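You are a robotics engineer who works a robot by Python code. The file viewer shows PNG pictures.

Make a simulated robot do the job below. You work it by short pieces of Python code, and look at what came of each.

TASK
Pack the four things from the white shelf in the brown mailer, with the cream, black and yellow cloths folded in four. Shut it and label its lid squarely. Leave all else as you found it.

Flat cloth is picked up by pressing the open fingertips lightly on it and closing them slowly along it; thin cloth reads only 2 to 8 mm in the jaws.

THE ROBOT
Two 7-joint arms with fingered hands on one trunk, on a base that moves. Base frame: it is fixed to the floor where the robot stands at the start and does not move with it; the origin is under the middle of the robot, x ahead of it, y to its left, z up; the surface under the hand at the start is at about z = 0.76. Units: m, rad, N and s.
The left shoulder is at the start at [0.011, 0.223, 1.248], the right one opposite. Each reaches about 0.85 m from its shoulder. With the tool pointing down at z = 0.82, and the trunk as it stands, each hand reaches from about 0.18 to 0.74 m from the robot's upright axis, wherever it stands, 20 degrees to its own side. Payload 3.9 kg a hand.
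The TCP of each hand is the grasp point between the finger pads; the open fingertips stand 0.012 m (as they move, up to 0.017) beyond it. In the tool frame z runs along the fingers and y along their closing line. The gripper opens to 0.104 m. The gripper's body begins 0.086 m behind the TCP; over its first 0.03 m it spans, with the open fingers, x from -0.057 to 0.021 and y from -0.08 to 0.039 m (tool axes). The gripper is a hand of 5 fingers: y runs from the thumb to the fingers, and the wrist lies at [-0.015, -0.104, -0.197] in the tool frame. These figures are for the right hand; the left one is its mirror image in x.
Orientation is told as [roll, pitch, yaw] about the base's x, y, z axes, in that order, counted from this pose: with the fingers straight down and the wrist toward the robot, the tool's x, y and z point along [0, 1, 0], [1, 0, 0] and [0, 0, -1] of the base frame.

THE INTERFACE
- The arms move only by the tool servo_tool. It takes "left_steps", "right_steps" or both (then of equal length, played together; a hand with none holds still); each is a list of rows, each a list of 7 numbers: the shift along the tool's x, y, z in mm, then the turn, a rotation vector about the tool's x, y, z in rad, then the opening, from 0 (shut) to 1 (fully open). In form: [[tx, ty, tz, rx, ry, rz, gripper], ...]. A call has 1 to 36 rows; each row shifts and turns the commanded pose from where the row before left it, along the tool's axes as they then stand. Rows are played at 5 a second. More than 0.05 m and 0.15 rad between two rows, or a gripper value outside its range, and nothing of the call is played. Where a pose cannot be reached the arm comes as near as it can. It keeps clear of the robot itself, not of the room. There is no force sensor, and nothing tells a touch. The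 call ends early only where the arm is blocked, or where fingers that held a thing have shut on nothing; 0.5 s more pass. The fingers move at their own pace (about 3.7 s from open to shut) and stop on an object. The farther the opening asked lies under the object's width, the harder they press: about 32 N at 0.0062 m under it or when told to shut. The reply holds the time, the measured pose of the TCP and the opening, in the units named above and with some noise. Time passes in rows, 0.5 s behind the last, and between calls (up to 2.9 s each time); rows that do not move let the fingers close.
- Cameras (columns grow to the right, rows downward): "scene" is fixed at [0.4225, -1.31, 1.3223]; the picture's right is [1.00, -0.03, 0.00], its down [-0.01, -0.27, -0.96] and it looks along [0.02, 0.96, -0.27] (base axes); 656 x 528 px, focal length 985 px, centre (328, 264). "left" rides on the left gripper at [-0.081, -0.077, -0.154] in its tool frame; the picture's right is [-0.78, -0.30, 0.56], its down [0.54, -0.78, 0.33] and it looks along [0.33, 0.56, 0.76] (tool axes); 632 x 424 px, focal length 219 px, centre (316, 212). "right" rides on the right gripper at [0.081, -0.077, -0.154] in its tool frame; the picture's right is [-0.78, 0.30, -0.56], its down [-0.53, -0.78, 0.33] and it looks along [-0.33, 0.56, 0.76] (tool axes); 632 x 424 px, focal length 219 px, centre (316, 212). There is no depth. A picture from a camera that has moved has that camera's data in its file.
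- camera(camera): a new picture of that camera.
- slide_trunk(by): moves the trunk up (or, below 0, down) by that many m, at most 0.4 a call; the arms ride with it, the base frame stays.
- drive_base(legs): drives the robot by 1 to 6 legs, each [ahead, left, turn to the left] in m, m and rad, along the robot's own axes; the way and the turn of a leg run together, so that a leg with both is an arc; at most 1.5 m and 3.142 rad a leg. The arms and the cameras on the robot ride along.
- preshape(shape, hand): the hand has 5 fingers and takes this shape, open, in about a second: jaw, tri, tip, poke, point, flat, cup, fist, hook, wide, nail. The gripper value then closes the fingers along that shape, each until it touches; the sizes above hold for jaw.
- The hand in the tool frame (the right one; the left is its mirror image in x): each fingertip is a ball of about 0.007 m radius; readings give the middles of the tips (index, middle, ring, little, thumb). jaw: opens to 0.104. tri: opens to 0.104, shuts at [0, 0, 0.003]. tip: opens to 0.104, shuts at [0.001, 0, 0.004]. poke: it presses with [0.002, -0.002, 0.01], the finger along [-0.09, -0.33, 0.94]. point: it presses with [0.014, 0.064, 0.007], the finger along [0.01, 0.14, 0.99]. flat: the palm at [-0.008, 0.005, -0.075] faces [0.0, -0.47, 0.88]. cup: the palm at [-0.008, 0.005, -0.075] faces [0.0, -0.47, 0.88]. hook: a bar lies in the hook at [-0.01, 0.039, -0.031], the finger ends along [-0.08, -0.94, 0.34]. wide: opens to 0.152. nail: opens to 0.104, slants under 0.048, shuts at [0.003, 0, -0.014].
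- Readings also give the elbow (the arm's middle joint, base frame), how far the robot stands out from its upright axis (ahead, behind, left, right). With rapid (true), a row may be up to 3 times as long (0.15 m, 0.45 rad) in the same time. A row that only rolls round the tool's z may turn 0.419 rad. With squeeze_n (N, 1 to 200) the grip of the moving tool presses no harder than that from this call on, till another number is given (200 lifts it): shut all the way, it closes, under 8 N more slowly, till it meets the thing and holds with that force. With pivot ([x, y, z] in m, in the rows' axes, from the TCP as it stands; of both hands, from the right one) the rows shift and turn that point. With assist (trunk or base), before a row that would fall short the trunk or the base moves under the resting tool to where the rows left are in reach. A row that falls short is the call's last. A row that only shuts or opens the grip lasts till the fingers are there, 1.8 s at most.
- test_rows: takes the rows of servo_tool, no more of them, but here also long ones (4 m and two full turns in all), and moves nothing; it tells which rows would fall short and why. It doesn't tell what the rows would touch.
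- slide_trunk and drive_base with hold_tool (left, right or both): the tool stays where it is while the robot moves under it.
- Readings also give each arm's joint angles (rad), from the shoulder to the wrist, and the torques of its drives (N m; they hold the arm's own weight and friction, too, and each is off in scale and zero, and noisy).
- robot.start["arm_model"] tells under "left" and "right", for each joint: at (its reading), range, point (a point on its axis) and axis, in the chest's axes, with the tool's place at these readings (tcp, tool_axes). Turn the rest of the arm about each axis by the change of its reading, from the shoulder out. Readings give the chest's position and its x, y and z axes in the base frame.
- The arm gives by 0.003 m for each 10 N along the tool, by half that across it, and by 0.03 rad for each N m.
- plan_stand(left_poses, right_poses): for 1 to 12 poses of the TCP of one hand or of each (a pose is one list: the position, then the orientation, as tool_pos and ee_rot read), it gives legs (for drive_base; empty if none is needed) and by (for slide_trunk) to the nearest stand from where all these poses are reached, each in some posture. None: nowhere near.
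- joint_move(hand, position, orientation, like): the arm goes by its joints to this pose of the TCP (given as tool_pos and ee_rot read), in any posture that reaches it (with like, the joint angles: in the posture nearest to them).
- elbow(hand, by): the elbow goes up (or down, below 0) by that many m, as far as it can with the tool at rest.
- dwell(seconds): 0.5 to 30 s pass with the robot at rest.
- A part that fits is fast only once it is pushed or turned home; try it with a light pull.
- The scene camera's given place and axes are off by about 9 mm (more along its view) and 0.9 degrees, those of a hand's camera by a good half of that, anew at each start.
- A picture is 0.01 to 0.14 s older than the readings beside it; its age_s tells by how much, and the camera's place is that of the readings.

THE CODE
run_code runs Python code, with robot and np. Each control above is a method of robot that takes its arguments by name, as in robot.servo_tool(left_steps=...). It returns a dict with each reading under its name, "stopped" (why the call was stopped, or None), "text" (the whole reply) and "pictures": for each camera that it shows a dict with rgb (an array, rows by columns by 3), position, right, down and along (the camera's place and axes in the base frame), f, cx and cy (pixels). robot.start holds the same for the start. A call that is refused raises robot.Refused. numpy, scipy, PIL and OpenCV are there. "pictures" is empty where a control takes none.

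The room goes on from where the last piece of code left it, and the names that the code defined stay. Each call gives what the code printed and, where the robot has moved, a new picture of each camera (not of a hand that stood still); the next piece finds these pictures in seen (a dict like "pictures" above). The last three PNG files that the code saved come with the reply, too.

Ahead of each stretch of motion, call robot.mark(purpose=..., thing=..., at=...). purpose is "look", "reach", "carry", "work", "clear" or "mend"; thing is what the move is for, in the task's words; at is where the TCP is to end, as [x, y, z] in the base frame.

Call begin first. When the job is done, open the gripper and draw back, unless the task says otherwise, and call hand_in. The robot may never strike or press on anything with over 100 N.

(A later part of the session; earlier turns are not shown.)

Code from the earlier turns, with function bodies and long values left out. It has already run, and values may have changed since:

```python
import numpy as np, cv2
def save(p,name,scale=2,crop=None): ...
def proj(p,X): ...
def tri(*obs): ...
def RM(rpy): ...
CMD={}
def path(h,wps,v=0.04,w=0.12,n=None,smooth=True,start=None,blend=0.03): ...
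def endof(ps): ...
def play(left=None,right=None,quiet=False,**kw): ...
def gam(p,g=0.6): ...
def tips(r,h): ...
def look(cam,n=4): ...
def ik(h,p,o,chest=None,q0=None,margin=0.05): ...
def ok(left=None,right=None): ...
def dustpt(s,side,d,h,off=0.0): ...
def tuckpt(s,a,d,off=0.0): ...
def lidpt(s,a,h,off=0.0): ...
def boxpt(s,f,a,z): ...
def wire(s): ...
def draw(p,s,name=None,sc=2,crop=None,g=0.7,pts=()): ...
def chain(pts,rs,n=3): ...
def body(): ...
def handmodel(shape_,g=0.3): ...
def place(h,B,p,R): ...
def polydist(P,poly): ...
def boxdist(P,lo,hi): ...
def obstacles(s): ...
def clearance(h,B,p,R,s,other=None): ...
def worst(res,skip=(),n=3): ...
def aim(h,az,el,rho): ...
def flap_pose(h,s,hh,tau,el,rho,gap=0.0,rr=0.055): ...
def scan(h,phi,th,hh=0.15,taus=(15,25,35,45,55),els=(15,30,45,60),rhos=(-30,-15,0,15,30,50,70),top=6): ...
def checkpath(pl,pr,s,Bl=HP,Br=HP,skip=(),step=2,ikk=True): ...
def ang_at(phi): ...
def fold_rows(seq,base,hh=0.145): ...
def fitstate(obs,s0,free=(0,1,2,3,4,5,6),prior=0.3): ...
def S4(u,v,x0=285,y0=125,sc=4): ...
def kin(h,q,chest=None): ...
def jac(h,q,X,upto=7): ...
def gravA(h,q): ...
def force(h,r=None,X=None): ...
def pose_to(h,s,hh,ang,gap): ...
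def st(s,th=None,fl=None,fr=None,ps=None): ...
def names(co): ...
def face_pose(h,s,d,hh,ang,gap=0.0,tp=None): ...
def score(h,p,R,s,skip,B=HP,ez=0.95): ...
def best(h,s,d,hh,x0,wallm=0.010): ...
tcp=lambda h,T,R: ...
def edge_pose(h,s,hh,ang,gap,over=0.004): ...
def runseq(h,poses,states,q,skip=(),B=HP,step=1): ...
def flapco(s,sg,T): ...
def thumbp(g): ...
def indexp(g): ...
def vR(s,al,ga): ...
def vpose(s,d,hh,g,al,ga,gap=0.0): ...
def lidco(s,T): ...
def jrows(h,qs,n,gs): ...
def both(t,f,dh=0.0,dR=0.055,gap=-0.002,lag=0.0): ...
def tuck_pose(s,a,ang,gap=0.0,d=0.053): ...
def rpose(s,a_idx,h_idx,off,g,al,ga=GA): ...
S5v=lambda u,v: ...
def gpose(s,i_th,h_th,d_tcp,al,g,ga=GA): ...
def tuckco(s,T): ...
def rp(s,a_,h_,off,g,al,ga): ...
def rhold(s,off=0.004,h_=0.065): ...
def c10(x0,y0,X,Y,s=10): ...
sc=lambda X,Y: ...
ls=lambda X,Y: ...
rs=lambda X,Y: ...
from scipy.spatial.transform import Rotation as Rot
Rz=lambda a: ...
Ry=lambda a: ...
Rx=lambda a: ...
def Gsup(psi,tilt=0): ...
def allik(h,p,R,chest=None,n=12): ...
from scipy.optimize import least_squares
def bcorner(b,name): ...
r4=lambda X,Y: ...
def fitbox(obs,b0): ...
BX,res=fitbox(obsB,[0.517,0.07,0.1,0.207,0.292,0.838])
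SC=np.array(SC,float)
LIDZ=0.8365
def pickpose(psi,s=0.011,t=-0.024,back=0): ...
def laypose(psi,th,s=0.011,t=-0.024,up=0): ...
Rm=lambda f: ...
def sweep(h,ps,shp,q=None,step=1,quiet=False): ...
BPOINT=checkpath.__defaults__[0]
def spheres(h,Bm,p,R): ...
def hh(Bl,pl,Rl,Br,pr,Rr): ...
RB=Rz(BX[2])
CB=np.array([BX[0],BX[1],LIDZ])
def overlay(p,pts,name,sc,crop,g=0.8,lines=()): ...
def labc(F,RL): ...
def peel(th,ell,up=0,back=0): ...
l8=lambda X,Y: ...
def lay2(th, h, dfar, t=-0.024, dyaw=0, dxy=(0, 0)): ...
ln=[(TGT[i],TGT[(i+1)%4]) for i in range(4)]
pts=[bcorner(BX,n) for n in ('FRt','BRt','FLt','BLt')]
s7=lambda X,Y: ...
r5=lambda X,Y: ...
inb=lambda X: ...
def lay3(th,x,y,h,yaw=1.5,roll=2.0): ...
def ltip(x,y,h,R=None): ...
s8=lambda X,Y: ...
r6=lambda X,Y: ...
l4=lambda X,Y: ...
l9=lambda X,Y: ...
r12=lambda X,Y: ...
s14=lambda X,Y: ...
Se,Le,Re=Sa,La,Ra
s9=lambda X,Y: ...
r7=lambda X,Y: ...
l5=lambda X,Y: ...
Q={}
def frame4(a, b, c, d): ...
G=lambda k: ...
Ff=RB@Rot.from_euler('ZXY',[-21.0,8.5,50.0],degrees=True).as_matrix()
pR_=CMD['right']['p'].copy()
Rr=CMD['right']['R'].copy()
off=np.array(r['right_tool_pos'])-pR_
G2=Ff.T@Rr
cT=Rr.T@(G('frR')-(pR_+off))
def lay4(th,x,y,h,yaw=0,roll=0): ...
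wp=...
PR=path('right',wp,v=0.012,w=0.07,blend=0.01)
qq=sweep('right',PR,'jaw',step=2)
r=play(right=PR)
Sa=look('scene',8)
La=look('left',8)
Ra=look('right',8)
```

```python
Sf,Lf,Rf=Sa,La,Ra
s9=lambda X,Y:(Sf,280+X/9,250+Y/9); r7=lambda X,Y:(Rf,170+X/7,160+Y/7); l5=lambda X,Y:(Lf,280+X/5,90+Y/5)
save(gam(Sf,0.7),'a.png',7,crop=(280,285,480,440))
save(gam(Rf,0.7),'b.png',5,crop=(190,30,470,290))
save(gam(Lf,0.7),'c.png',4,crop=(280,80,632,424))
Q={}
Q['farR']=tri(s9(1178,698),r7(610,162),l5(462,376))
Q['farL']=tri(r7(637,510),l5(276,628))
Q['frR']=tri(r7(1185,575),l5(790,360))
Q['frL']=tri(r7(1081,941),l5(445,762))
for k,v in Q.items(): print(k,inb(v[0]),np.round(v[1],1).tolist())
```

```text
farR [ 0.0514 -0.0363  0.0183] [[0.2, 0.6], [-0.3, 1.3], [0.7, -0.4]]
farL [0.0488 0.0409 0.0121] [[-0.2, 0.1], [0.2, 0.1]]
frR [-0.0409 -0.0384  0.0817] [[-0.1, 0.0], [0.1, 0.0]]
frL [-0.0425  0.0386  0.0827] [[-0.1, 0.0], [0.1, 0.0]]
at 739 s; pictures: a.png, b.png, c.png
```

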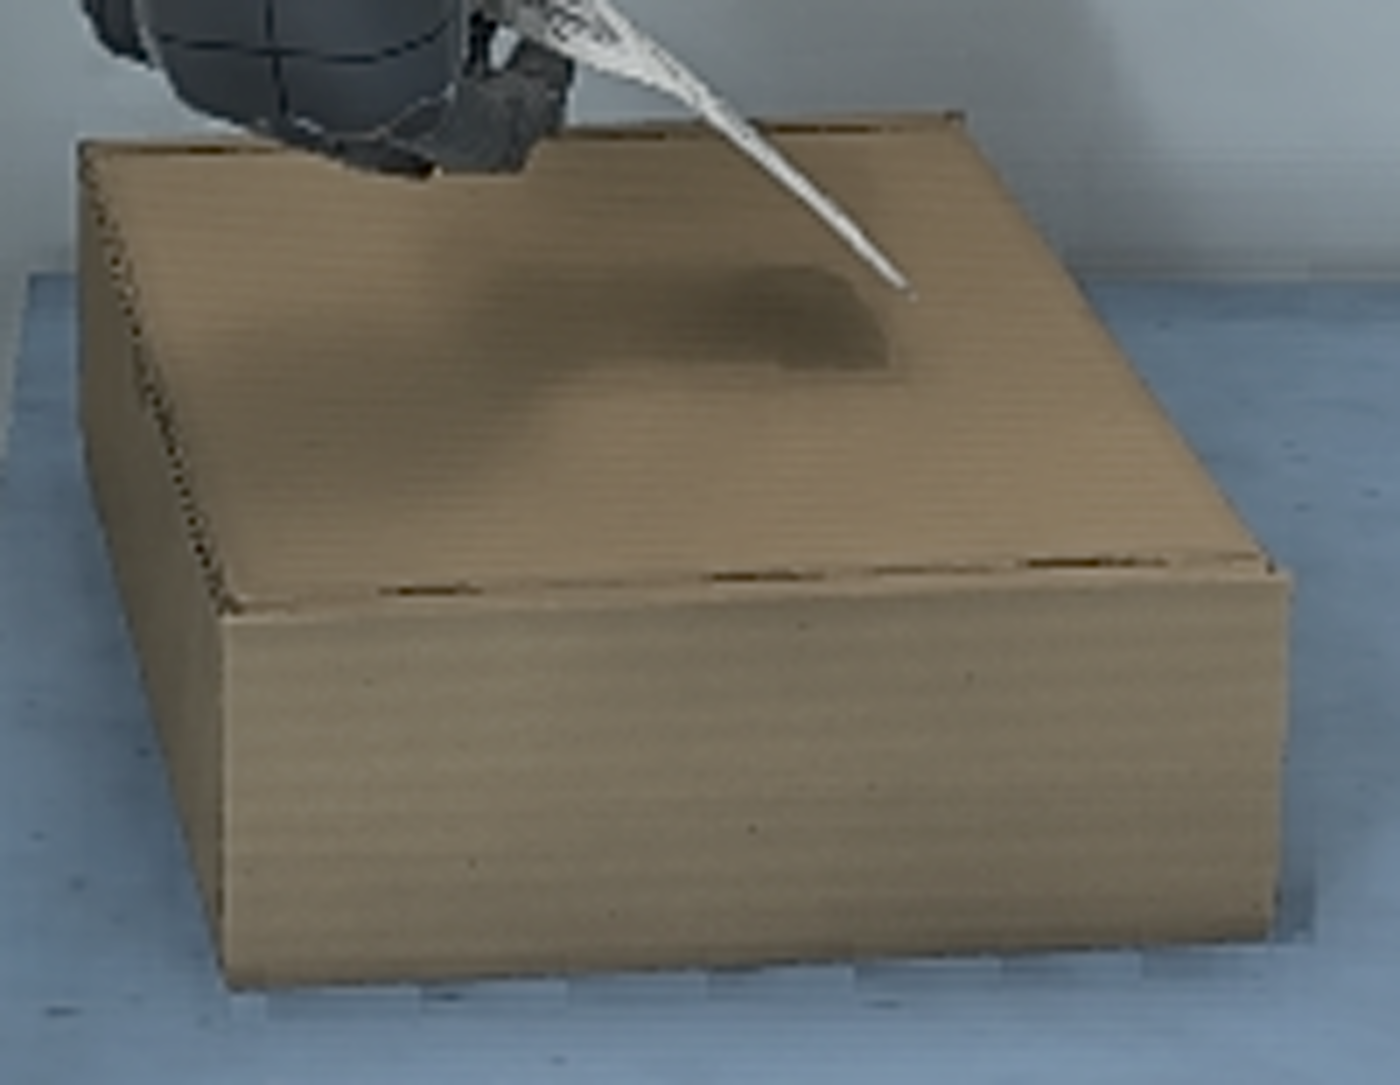

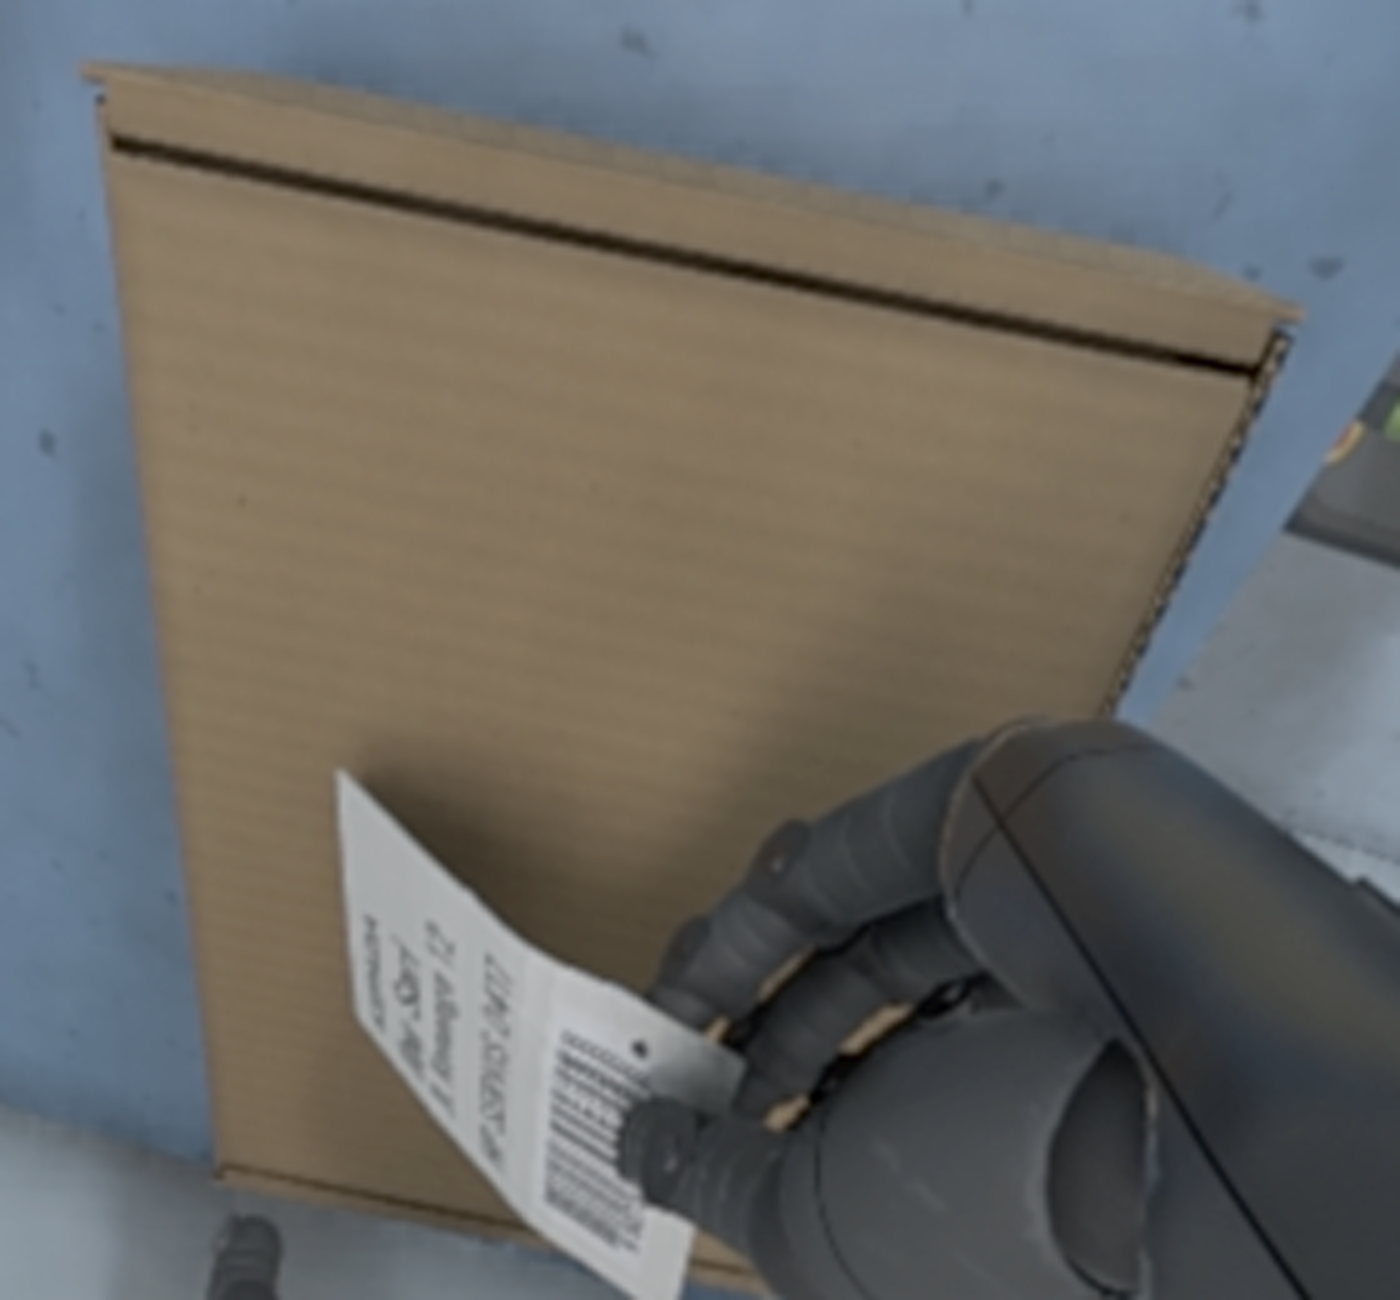

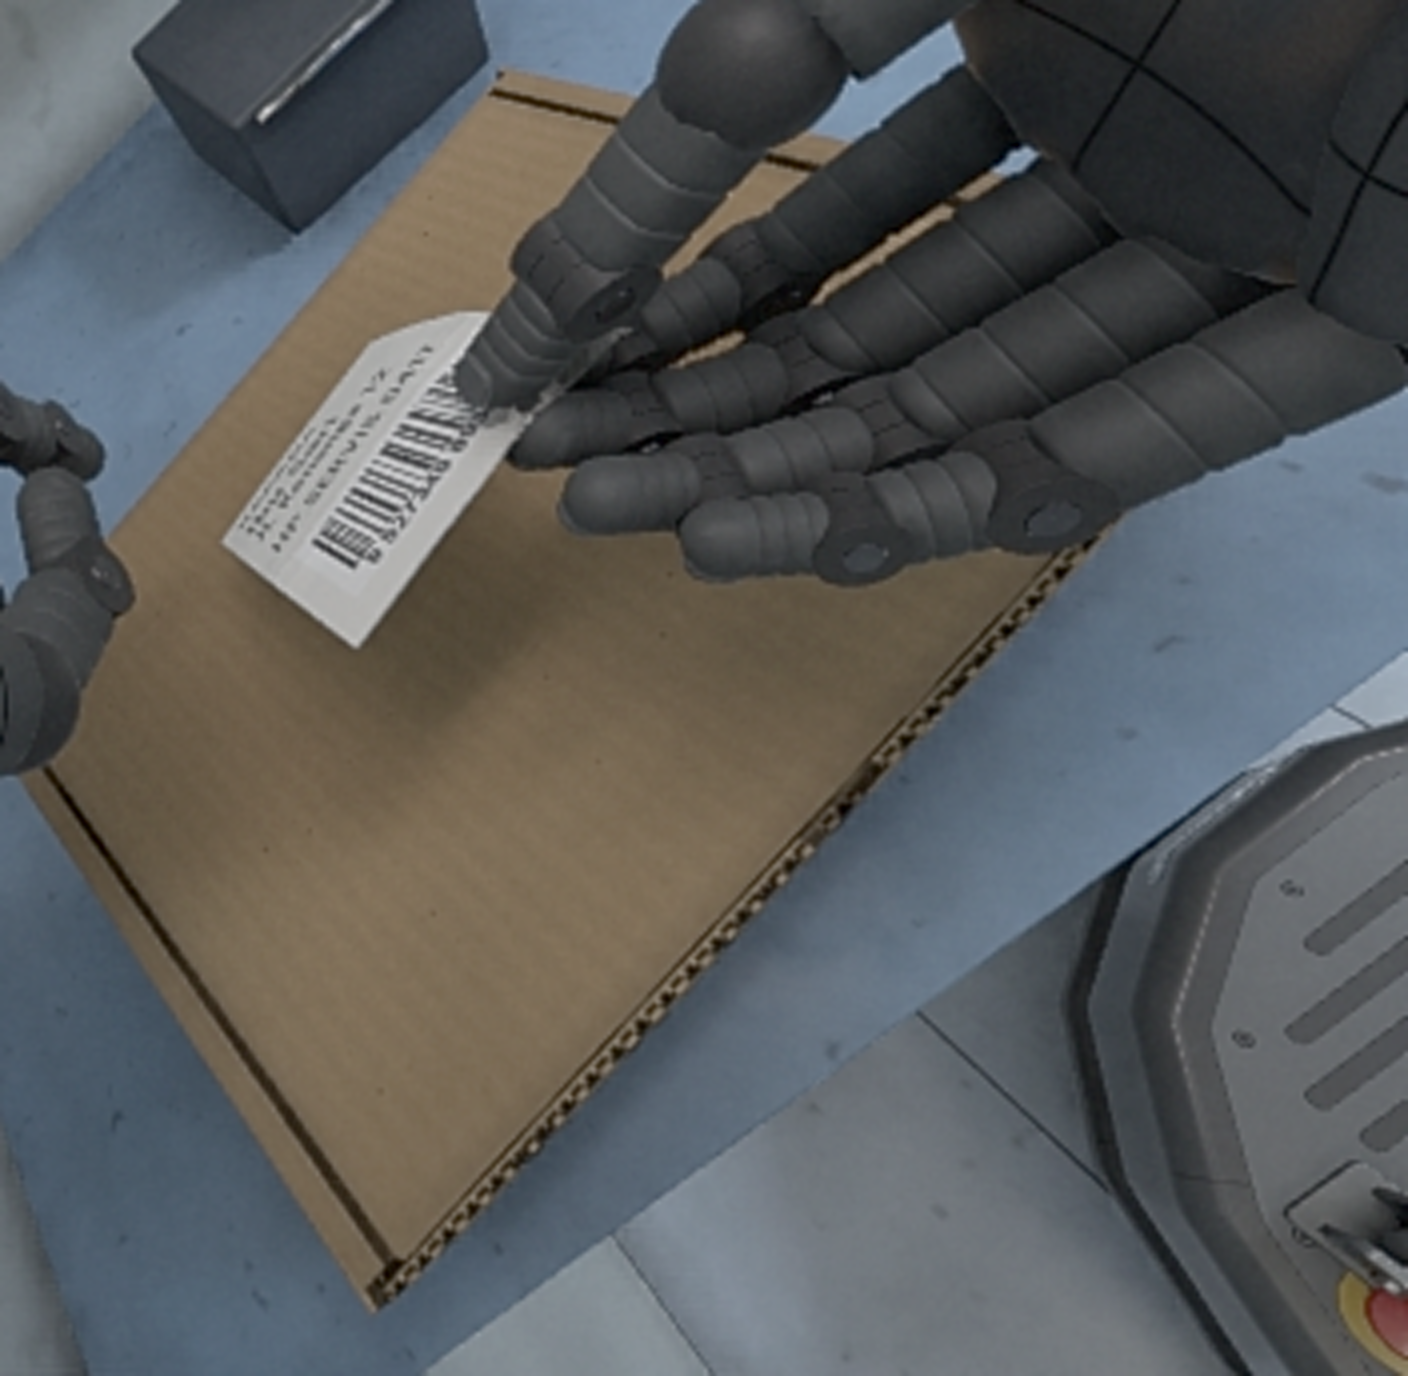

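```python
s7=lambda X,Y:(Sf,280+X/7,285+Y/7); r5=lambda X,Y:(Rf,190+X/5,30+Y/5); l4=lambda X,Y:(Lf,280+X/4,80+Y/4)
ob=[('FRb',s7(227,992)),('BRb',s7(1271,940)),('BRt',s7(1291,575)),('BLt',s7(962,112)),('FLt',s7(78,140)),('FRt',s7(222,622)),
('BRt',r5(78,65)),('FRt',r5(1305,312)),('BLt',r5(212,1182)),('BRt',l4(500,66)),('FLt',l4(372,1312))]
f=lambda x:np.concatenate([np.array(proj(o[0],bcorner(list(x)+list(BX[3:]),n)))-o[1:] for n,o in ob])
s_=least_squares(f,BX[:3]); print(s_.x,BX[:3],np.round(s_.fun,1))
BX[:3]=s_.x; RBo,CBo=RB.copy(),CB.copy()
RB=Rz(BX[2]); CB=np.array([BX[0],BX[1],LIDZ])
hc=CB+RB@np.array([BX[3]/2-0.002,0,0]); SC[0],SC[1],SC[2]=hc[0],hc[1],BX[2]
TGT=labc(CB+RB@np.array([-0.0575,0,0]),RB); ln=[(TGT[i],TGT[(i+1)%4]) for i in range(4)]
pts=[bcorner(BX,n) for n in ('FRt','BRt','FLt','BLt')]
for k,v in Q.items(): print(k,inb(v[0]))
print('cmd corner',inb(CMD['right']['p']+CMD['right']['R']@cT))
pl_,Rl_=lay4(36,-0.0445,-0.038,0.040,yaw=-1.2,roll=1)
qn=np.array(r['right_joint angles'])
print(worst(clearance('right',handmodel('jaw',0.2),pl_,Rl_,SC)),ik('right',pl_,Rl_,q0=qn))
ql=np.array(r['left_joint angles'])
for az in (-0.27,-0.6,-0.9,-1.1):
    for pit in (-0.05,-0.2):
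        Rq=RM([-0.05,pit,az]); out=[]
        for xy in ((0.038,-0.024),(0.008,-0.02),(0.038,0.025)):
            p_=ltip(*xy,0,Rq)[0]; out.append(hh(BPOINT,p_,Rq,handmodel('jaw',0.25),pl_,Rl_))
        q,ep,er,el=ik('left',p_,Rq,q0=ql)
        print(az,pit,out,np.round(q,2),ep,np.round(el,3),worst(clearance('left',BPOINT,p_,Rq,SC),skip=('tip',)))
```

```text
[0.513  0.0669 0.1065] [0.5155 0.0702 0.1033] [-0.4  0.4 -0.2  0.5 -0.7  0.2 -0.5  0.6  0.3  0.9  0.3 -0.  -0.3  0.8 -0.3  0.   0.5  0.8  0.8  0.1  0.1 -1. ]
farR [ 0.0541 -0.0335  0.0183]
farL [0.0518 0.0437 0.0121]
frR [-0.0382 -0.0353  0.0817]
frL [-0.0395  0.0417  0.0827]
cmd corner [-0.0373 -0.0349  0.082 ]
fingers-lid 5 tip-lid 8 fingers-tuck 16 (array([ 1.1291, -0.0971, -1.6103,  1.2429,  1.1564, -0.9285, -2.8454]), 0.0, 0.0, array([ 0.3622, -0.375 ,  1.1058]))
-0.27 -0.05 [(-2, 'thumb', 'thumbtip'), (-1, 'index', 'thumbtip'), (43, 'thumb', 'thumbtip')] [ 0.02  0.63  0.01  1.82  0.78 -1.1  -0.13] 0.0 [0.089 0.21  0.981] tip-lid -3 index-lid 18 thumb-lid 22
-0.27 -0.2 [(6, 'thumb', 'thumbtip'), (-8, 'index', 'thumbtip'), (46, 'index', 'thumbtip')] [-0.09  0.58  0.07  1.82  0.83 -0.91 -0.25] 0.0 [0.06  0.198 0.972] tip-lid -3 thumb-lid 16 index-lid 17
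-0.6 -0.05 [(18, 'thumb', 'thumbtip'), (4, 'index', 'thumbtip'), (55, 'index', 'thumbtip')] [ 0.15  0.68 -0.01  1.61  1.11 -1.18 -0.61] 0.0 [0.122 0.222 0.995] tip-lid -3 index-lid 18 thumb-lid 22
-0.6 -0.2 [(23, 'thumb', 'thumbtip'), (1, 'index', 'thumbtip'), (55, 'index', 'thumbtip')] [ 0.06  0.61  0.1   1.58  1.21 -1.08 -0.79] 0.0 [0.101 0.207 0.98 ] tip-lid -3 thumb-lid 16 index-lid 17
-0.9 -0.05 [(33, 'thumb', 'thumbtip'), (10, 'index', 'thumbtip'), (59, 'index', 'thumbtip')] [ 0.33  0.64 -0.03  1.36  1.23 -1.38 -1.01] 0.0 [0.169 0.214 1.004] tip-lid -3 index-lid 18 thumb-lid 22
-0.9 -0.2 [(34, 'index', 'thumbtip'), (10, 'index', 'thumbtip'), (61, 'index', 'thumbtip')] [ 0.28  0.59  0.08  1.3   1.33 -1.35 -1.17] 0.0 [0.159 0.202 0.99 ] tip-lid -3 wrist-wall 6 thumb-lid 16
-1.1 -0.05 [(41, 'index', 'thumbtip'), (14, 'index', 'thumbtip'), (62, 'index', 'thumbtip')] [ 0.48  0.62 -0.08  1.17  1.26 -1.5  -1.25] 0.0 [0.206 0.207 1.017] tip-lid -3 wrist-wall 12 index-lid 18
-1.1 -0.2 [(40, 'index', 'thumbtip'), (14, 'index', 'thumbtip'), (64, 'index', 'thumbtip')] [ 0.45  0.59  0.02  1.08  1.35 -1.5  -1.39] 0.0 [0.202 0.199 1.009] wrist-wall -11 tip-lid -3 thumb-lid 16
at 739 s; pictures: none, as the robot has not moved
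```

```python
RLp=RM([-0.05,-0.02,-0.62])
wp=[lay4(24,-0.0345,-0.0385,0.068,-1.2,1.5)+(0.0,),lay4(29,-0.040,-0.0385,0.054,-1.2,1.5)+(0.0,),lay4(36,-0.0445,-0.0385,0.041,-1.2,1)+(0.0,)]
PR=path('right',wp,v=0.007,w=0.05,blend=0.004)
PL=path('left',[ltip(0.040,0.004,0.04)],n=len(PR))
print(len(PR)); sweep('right',PR,'jaw',step=3); sweep('left',PL,'point',step=3)
print([hh(BPOINT,a[0],a[1],handmodel('jaw',0.1),b[0],b[1])[0] for a,b in zip(PL,PR)])
print(min(v for k,v in clearance('left',BPOINT,*ltip(0.038,0.025,0)[:2],SC).items() if k[1]=='wall'))
assert ok(left=PL,right=PR)
robot.mark(purpose="mend",thing="label",at=list(map(float,PR[-1][0])))
r=play(left=PL,right=PR)
print(r['right_joint angles'],r['left_elbow'],force('left')[0],force('right')[0])
Sa=look('scene',8);La=look('left',8);Ra=look('right',8)
overlay(La,pts,'a.png',5,(260,90,540,310),lines=ln,g=0.65)
overlay(Ra,pts,'b.png',7,(170,160,380,320),lines=ln,g=0.65)
overlay(Sa,pts,'c.png',9,(280,250,450,380),lines=ln,g=0.65)
```

```text
9
0 [0.489 0.045 0.92 ] [ 1.21 -0.08 -1.66  1.4   0.93 -0.93 -2.66] 0.0 [ 0.373 -0.382  1.128] fingers-lid 48 fingers-tuck 55 fingers-front 56
3 [0.49  0.042 0.903] [ 1.17 -0.07 -1.67  1.37  0.94 -0.89 -2.68] 0.0 [ 0.369 -0.384  1.117] fingers-lid 31 tip-lid 40 fingers-tuck 40
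6 [0.484 0.041 0.886] [ 1.15 -0.08 -1.64  1.29  1.1  -0.9  -2.78] 0.0 [ 0.366 -0.379  1.112] fingers-lid 17 tip-lid 24 fingers-tuck 27
8 [0.482 0.041 0.879] [ 1.14 -0.1  -1.63  1.25  1.17 -0.92 -2.84] 0.0 [ 0.364 -0.376  1.109] fingers-lid 11 tip-lid 17 fingers-tuck 23
0 [0.503 0.149 0.913] [ 0.14  0.73  0.05  1.86  0.9  -1.28 -0.11] 0.0 [0.118 0.236 1.006] tip-lid 70 wrist-wall 82 tip-back 87
3 [0.505 0.139 0.901] [ 0.17  0.73  0.01  1.8   0.99 -1.26 -0.26] 0.0 [0.125 0.236 1.008] tip-lid 56 index-lid 78 tip-back 78
6 [0.507 0.128 0.887] [ 0.21  0.72 -0.04  1.73  1.06 -1.27 -0.41] 0.0 [0.135 0.233 1.008] tip-lid 43 index-lid 65 thumb-lid 69
8 [0.508 0.124 0.882] [ 0.23  0.72 -0.07  1.7   1.09 -1.27 -0.48] 0.0 [0.14  0.232 1.008] tip-lid 37 index-lid 59 thumb-lid 63
[67, 64, 61, 58, 55, 53, 50, 47, 46]
0.058373144446348876
t=741.0 stopped=None base=[0.0585, -0.2072, 0.013]
 left [0.5081, 0.1241, 0.8826] [-0.051, -0.024, -0.62] w=0.0000 err(mm)=[-0.   0.5  0.9] elbow=[0.138, 0.232, 1.011]
 right [0.4808, 0.0405, 0.8799] [-0.351, 1.103, -2.337] w=0.0023 err(mm)=[-1.4 -0.3  0.6] elbow=[0.364, -0.378, 1.111]
[1.148, -0.093, -1.628, 1.255, 1.175, -0.922, -2.829] [0.138, 0.232, 1.011] [ 1.6 -1.2 -2.1] [-0.2 -2.1  4.3]
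at 741 s; pictures: scene, right, left, a.png, b.png, c.png
```

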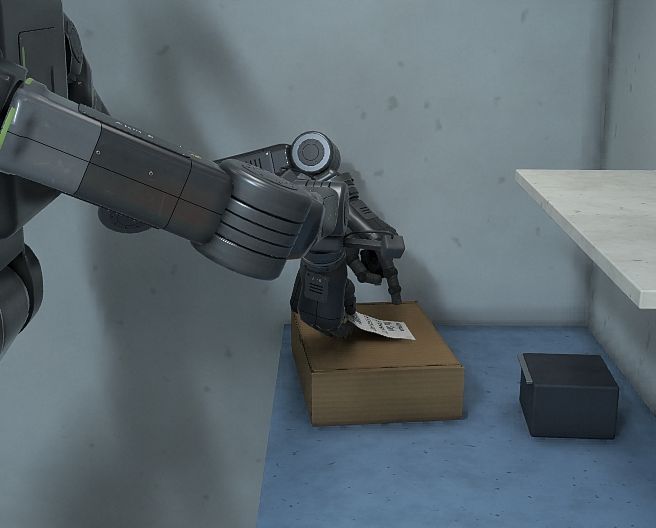

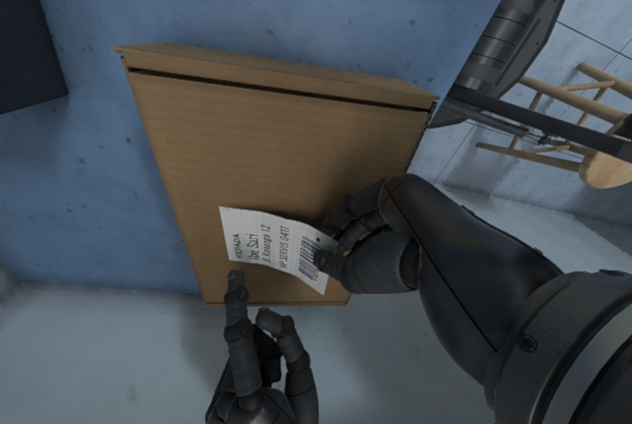

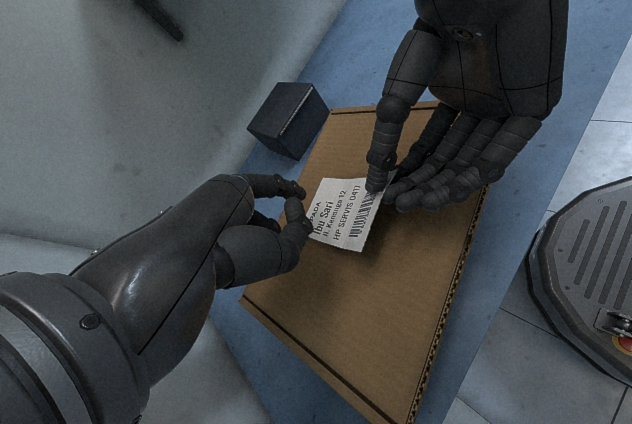

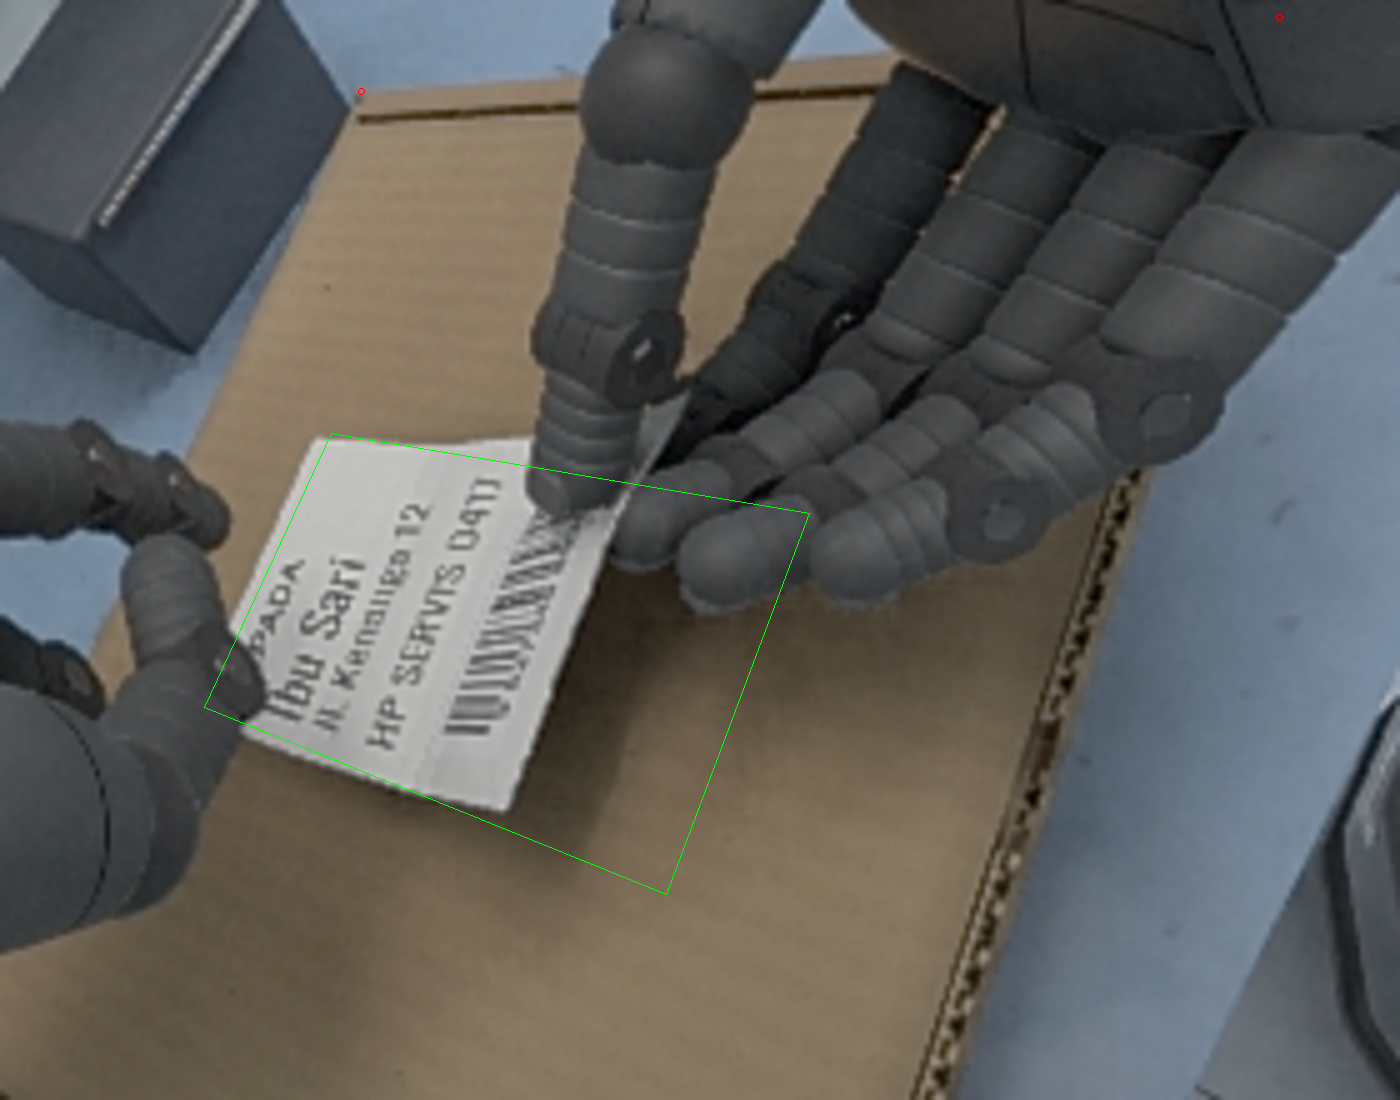

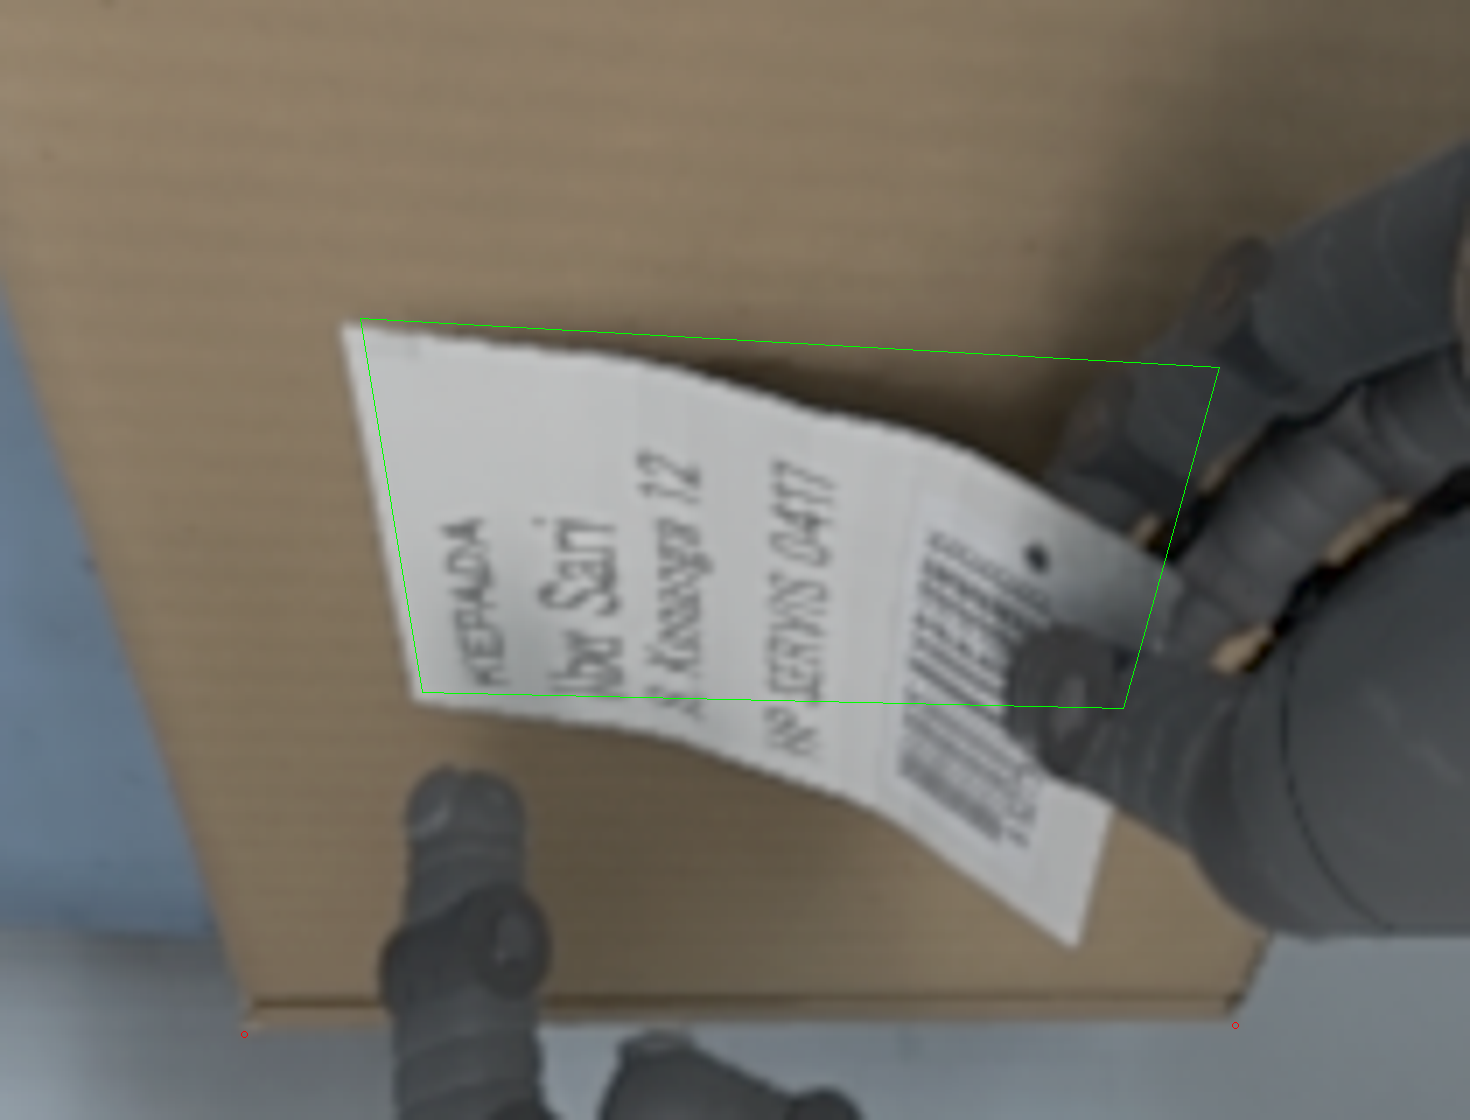

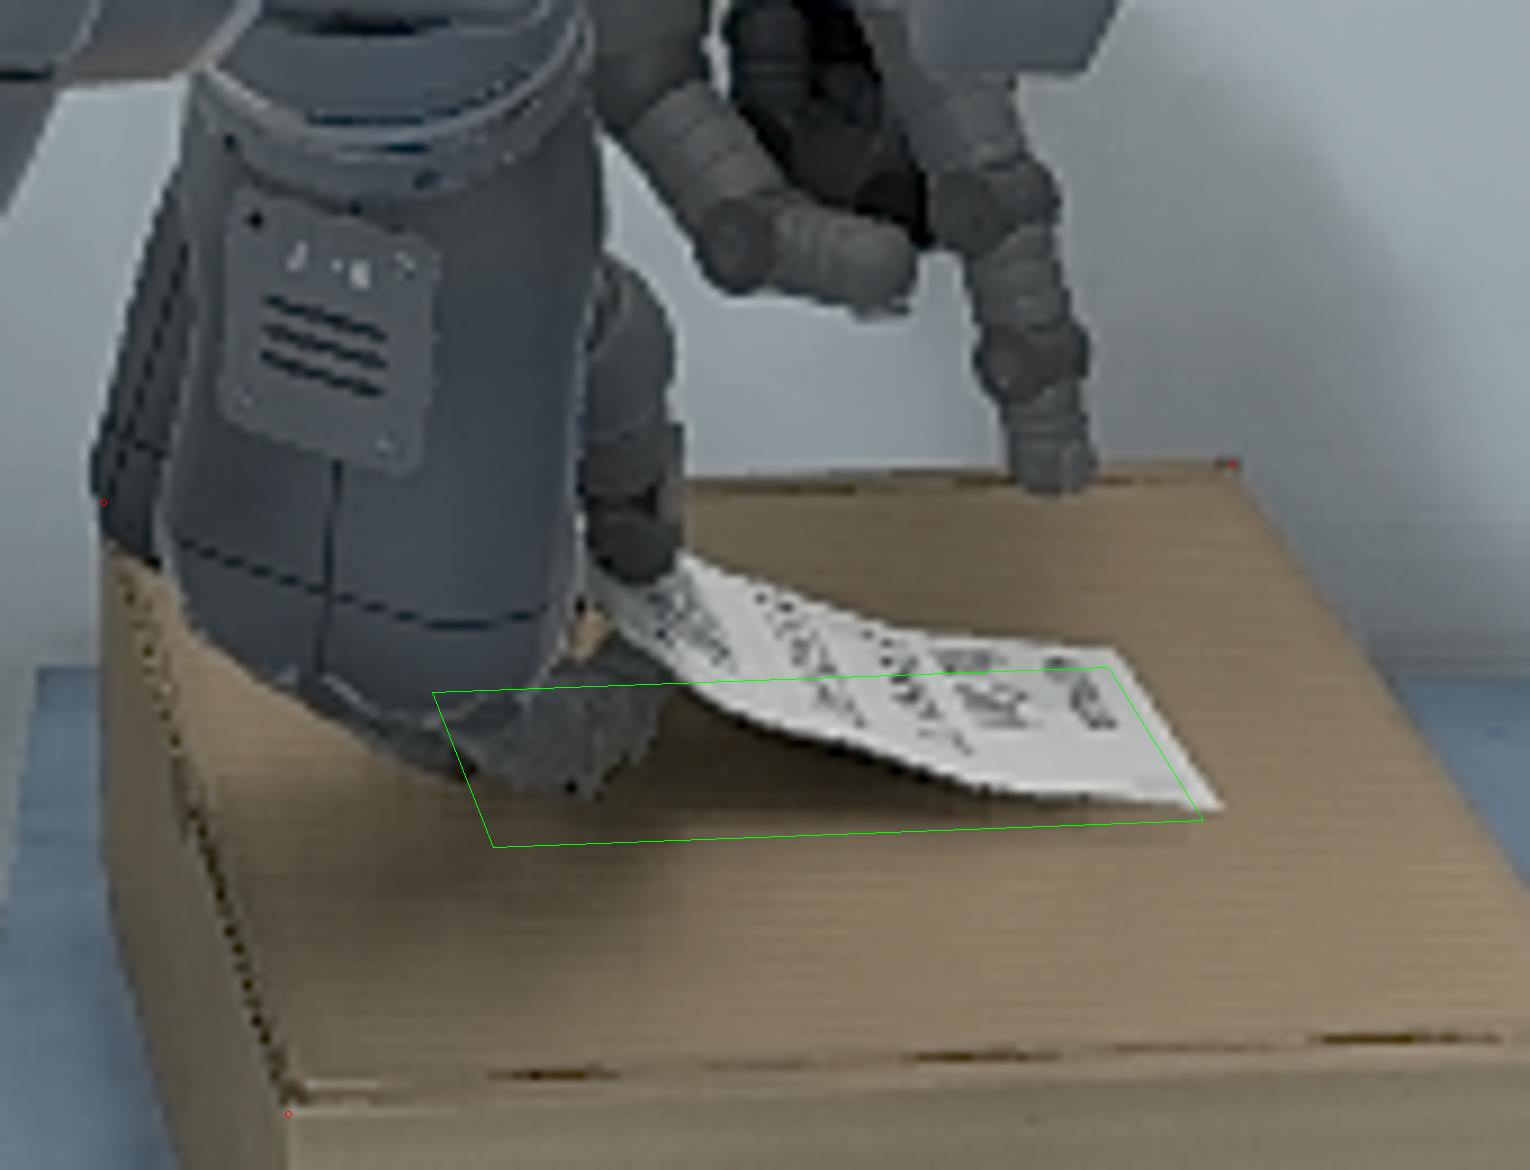

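```python
PL=path('left',[ltip(0.039,0.001,0.004)],n=4)
PL+=path('left',[ltip(0.039,0.001,-0.005)],n=3,start=endof(PL))
f0=force('left')[0]
robot.mark(purpose="work",thing="label",at=list(map(float,PL[-1][0])))
r=play(left=PL)
print(inb(tips(r,'left')[0]),f0,force('left')[0],r['left_fingertips'][0],force('right')[0])
Sa=look('scene',8);La=look('left',8);Ra=look('right',8)
overlay(La,pts,'a.png',5,(240,70,520,310),lines=ln,g=0.65)
overlay(Ra,pts,'b.png',7,(170,160,380,320),lines=ln,g=0.65)
overlay(Sa,pts,'c.png',9,(280,250,450,380),lines=ln,g=0.65)
```

```text
t=742.9 stopped=None base=[0.0585, -0.2071, 0.013]
 left [0.5078, 0.1211, 0.8395] [-0.052, -0.035, -0.618] w=0.0960 err(mm)=[0.4 0.5 2.8] elbow=[0.131, 0.221, 0.999]
[0.0394 0.0015 0.0065] [ 1.6 -1.2 -2.1] [ 2.2 -1.9 -5.6] [-0.0139, 0.0642, -0.0005] [-1.  -2.   4.2]
at 743 s; pictures: scene, left, a.png, b.png, c.png
```

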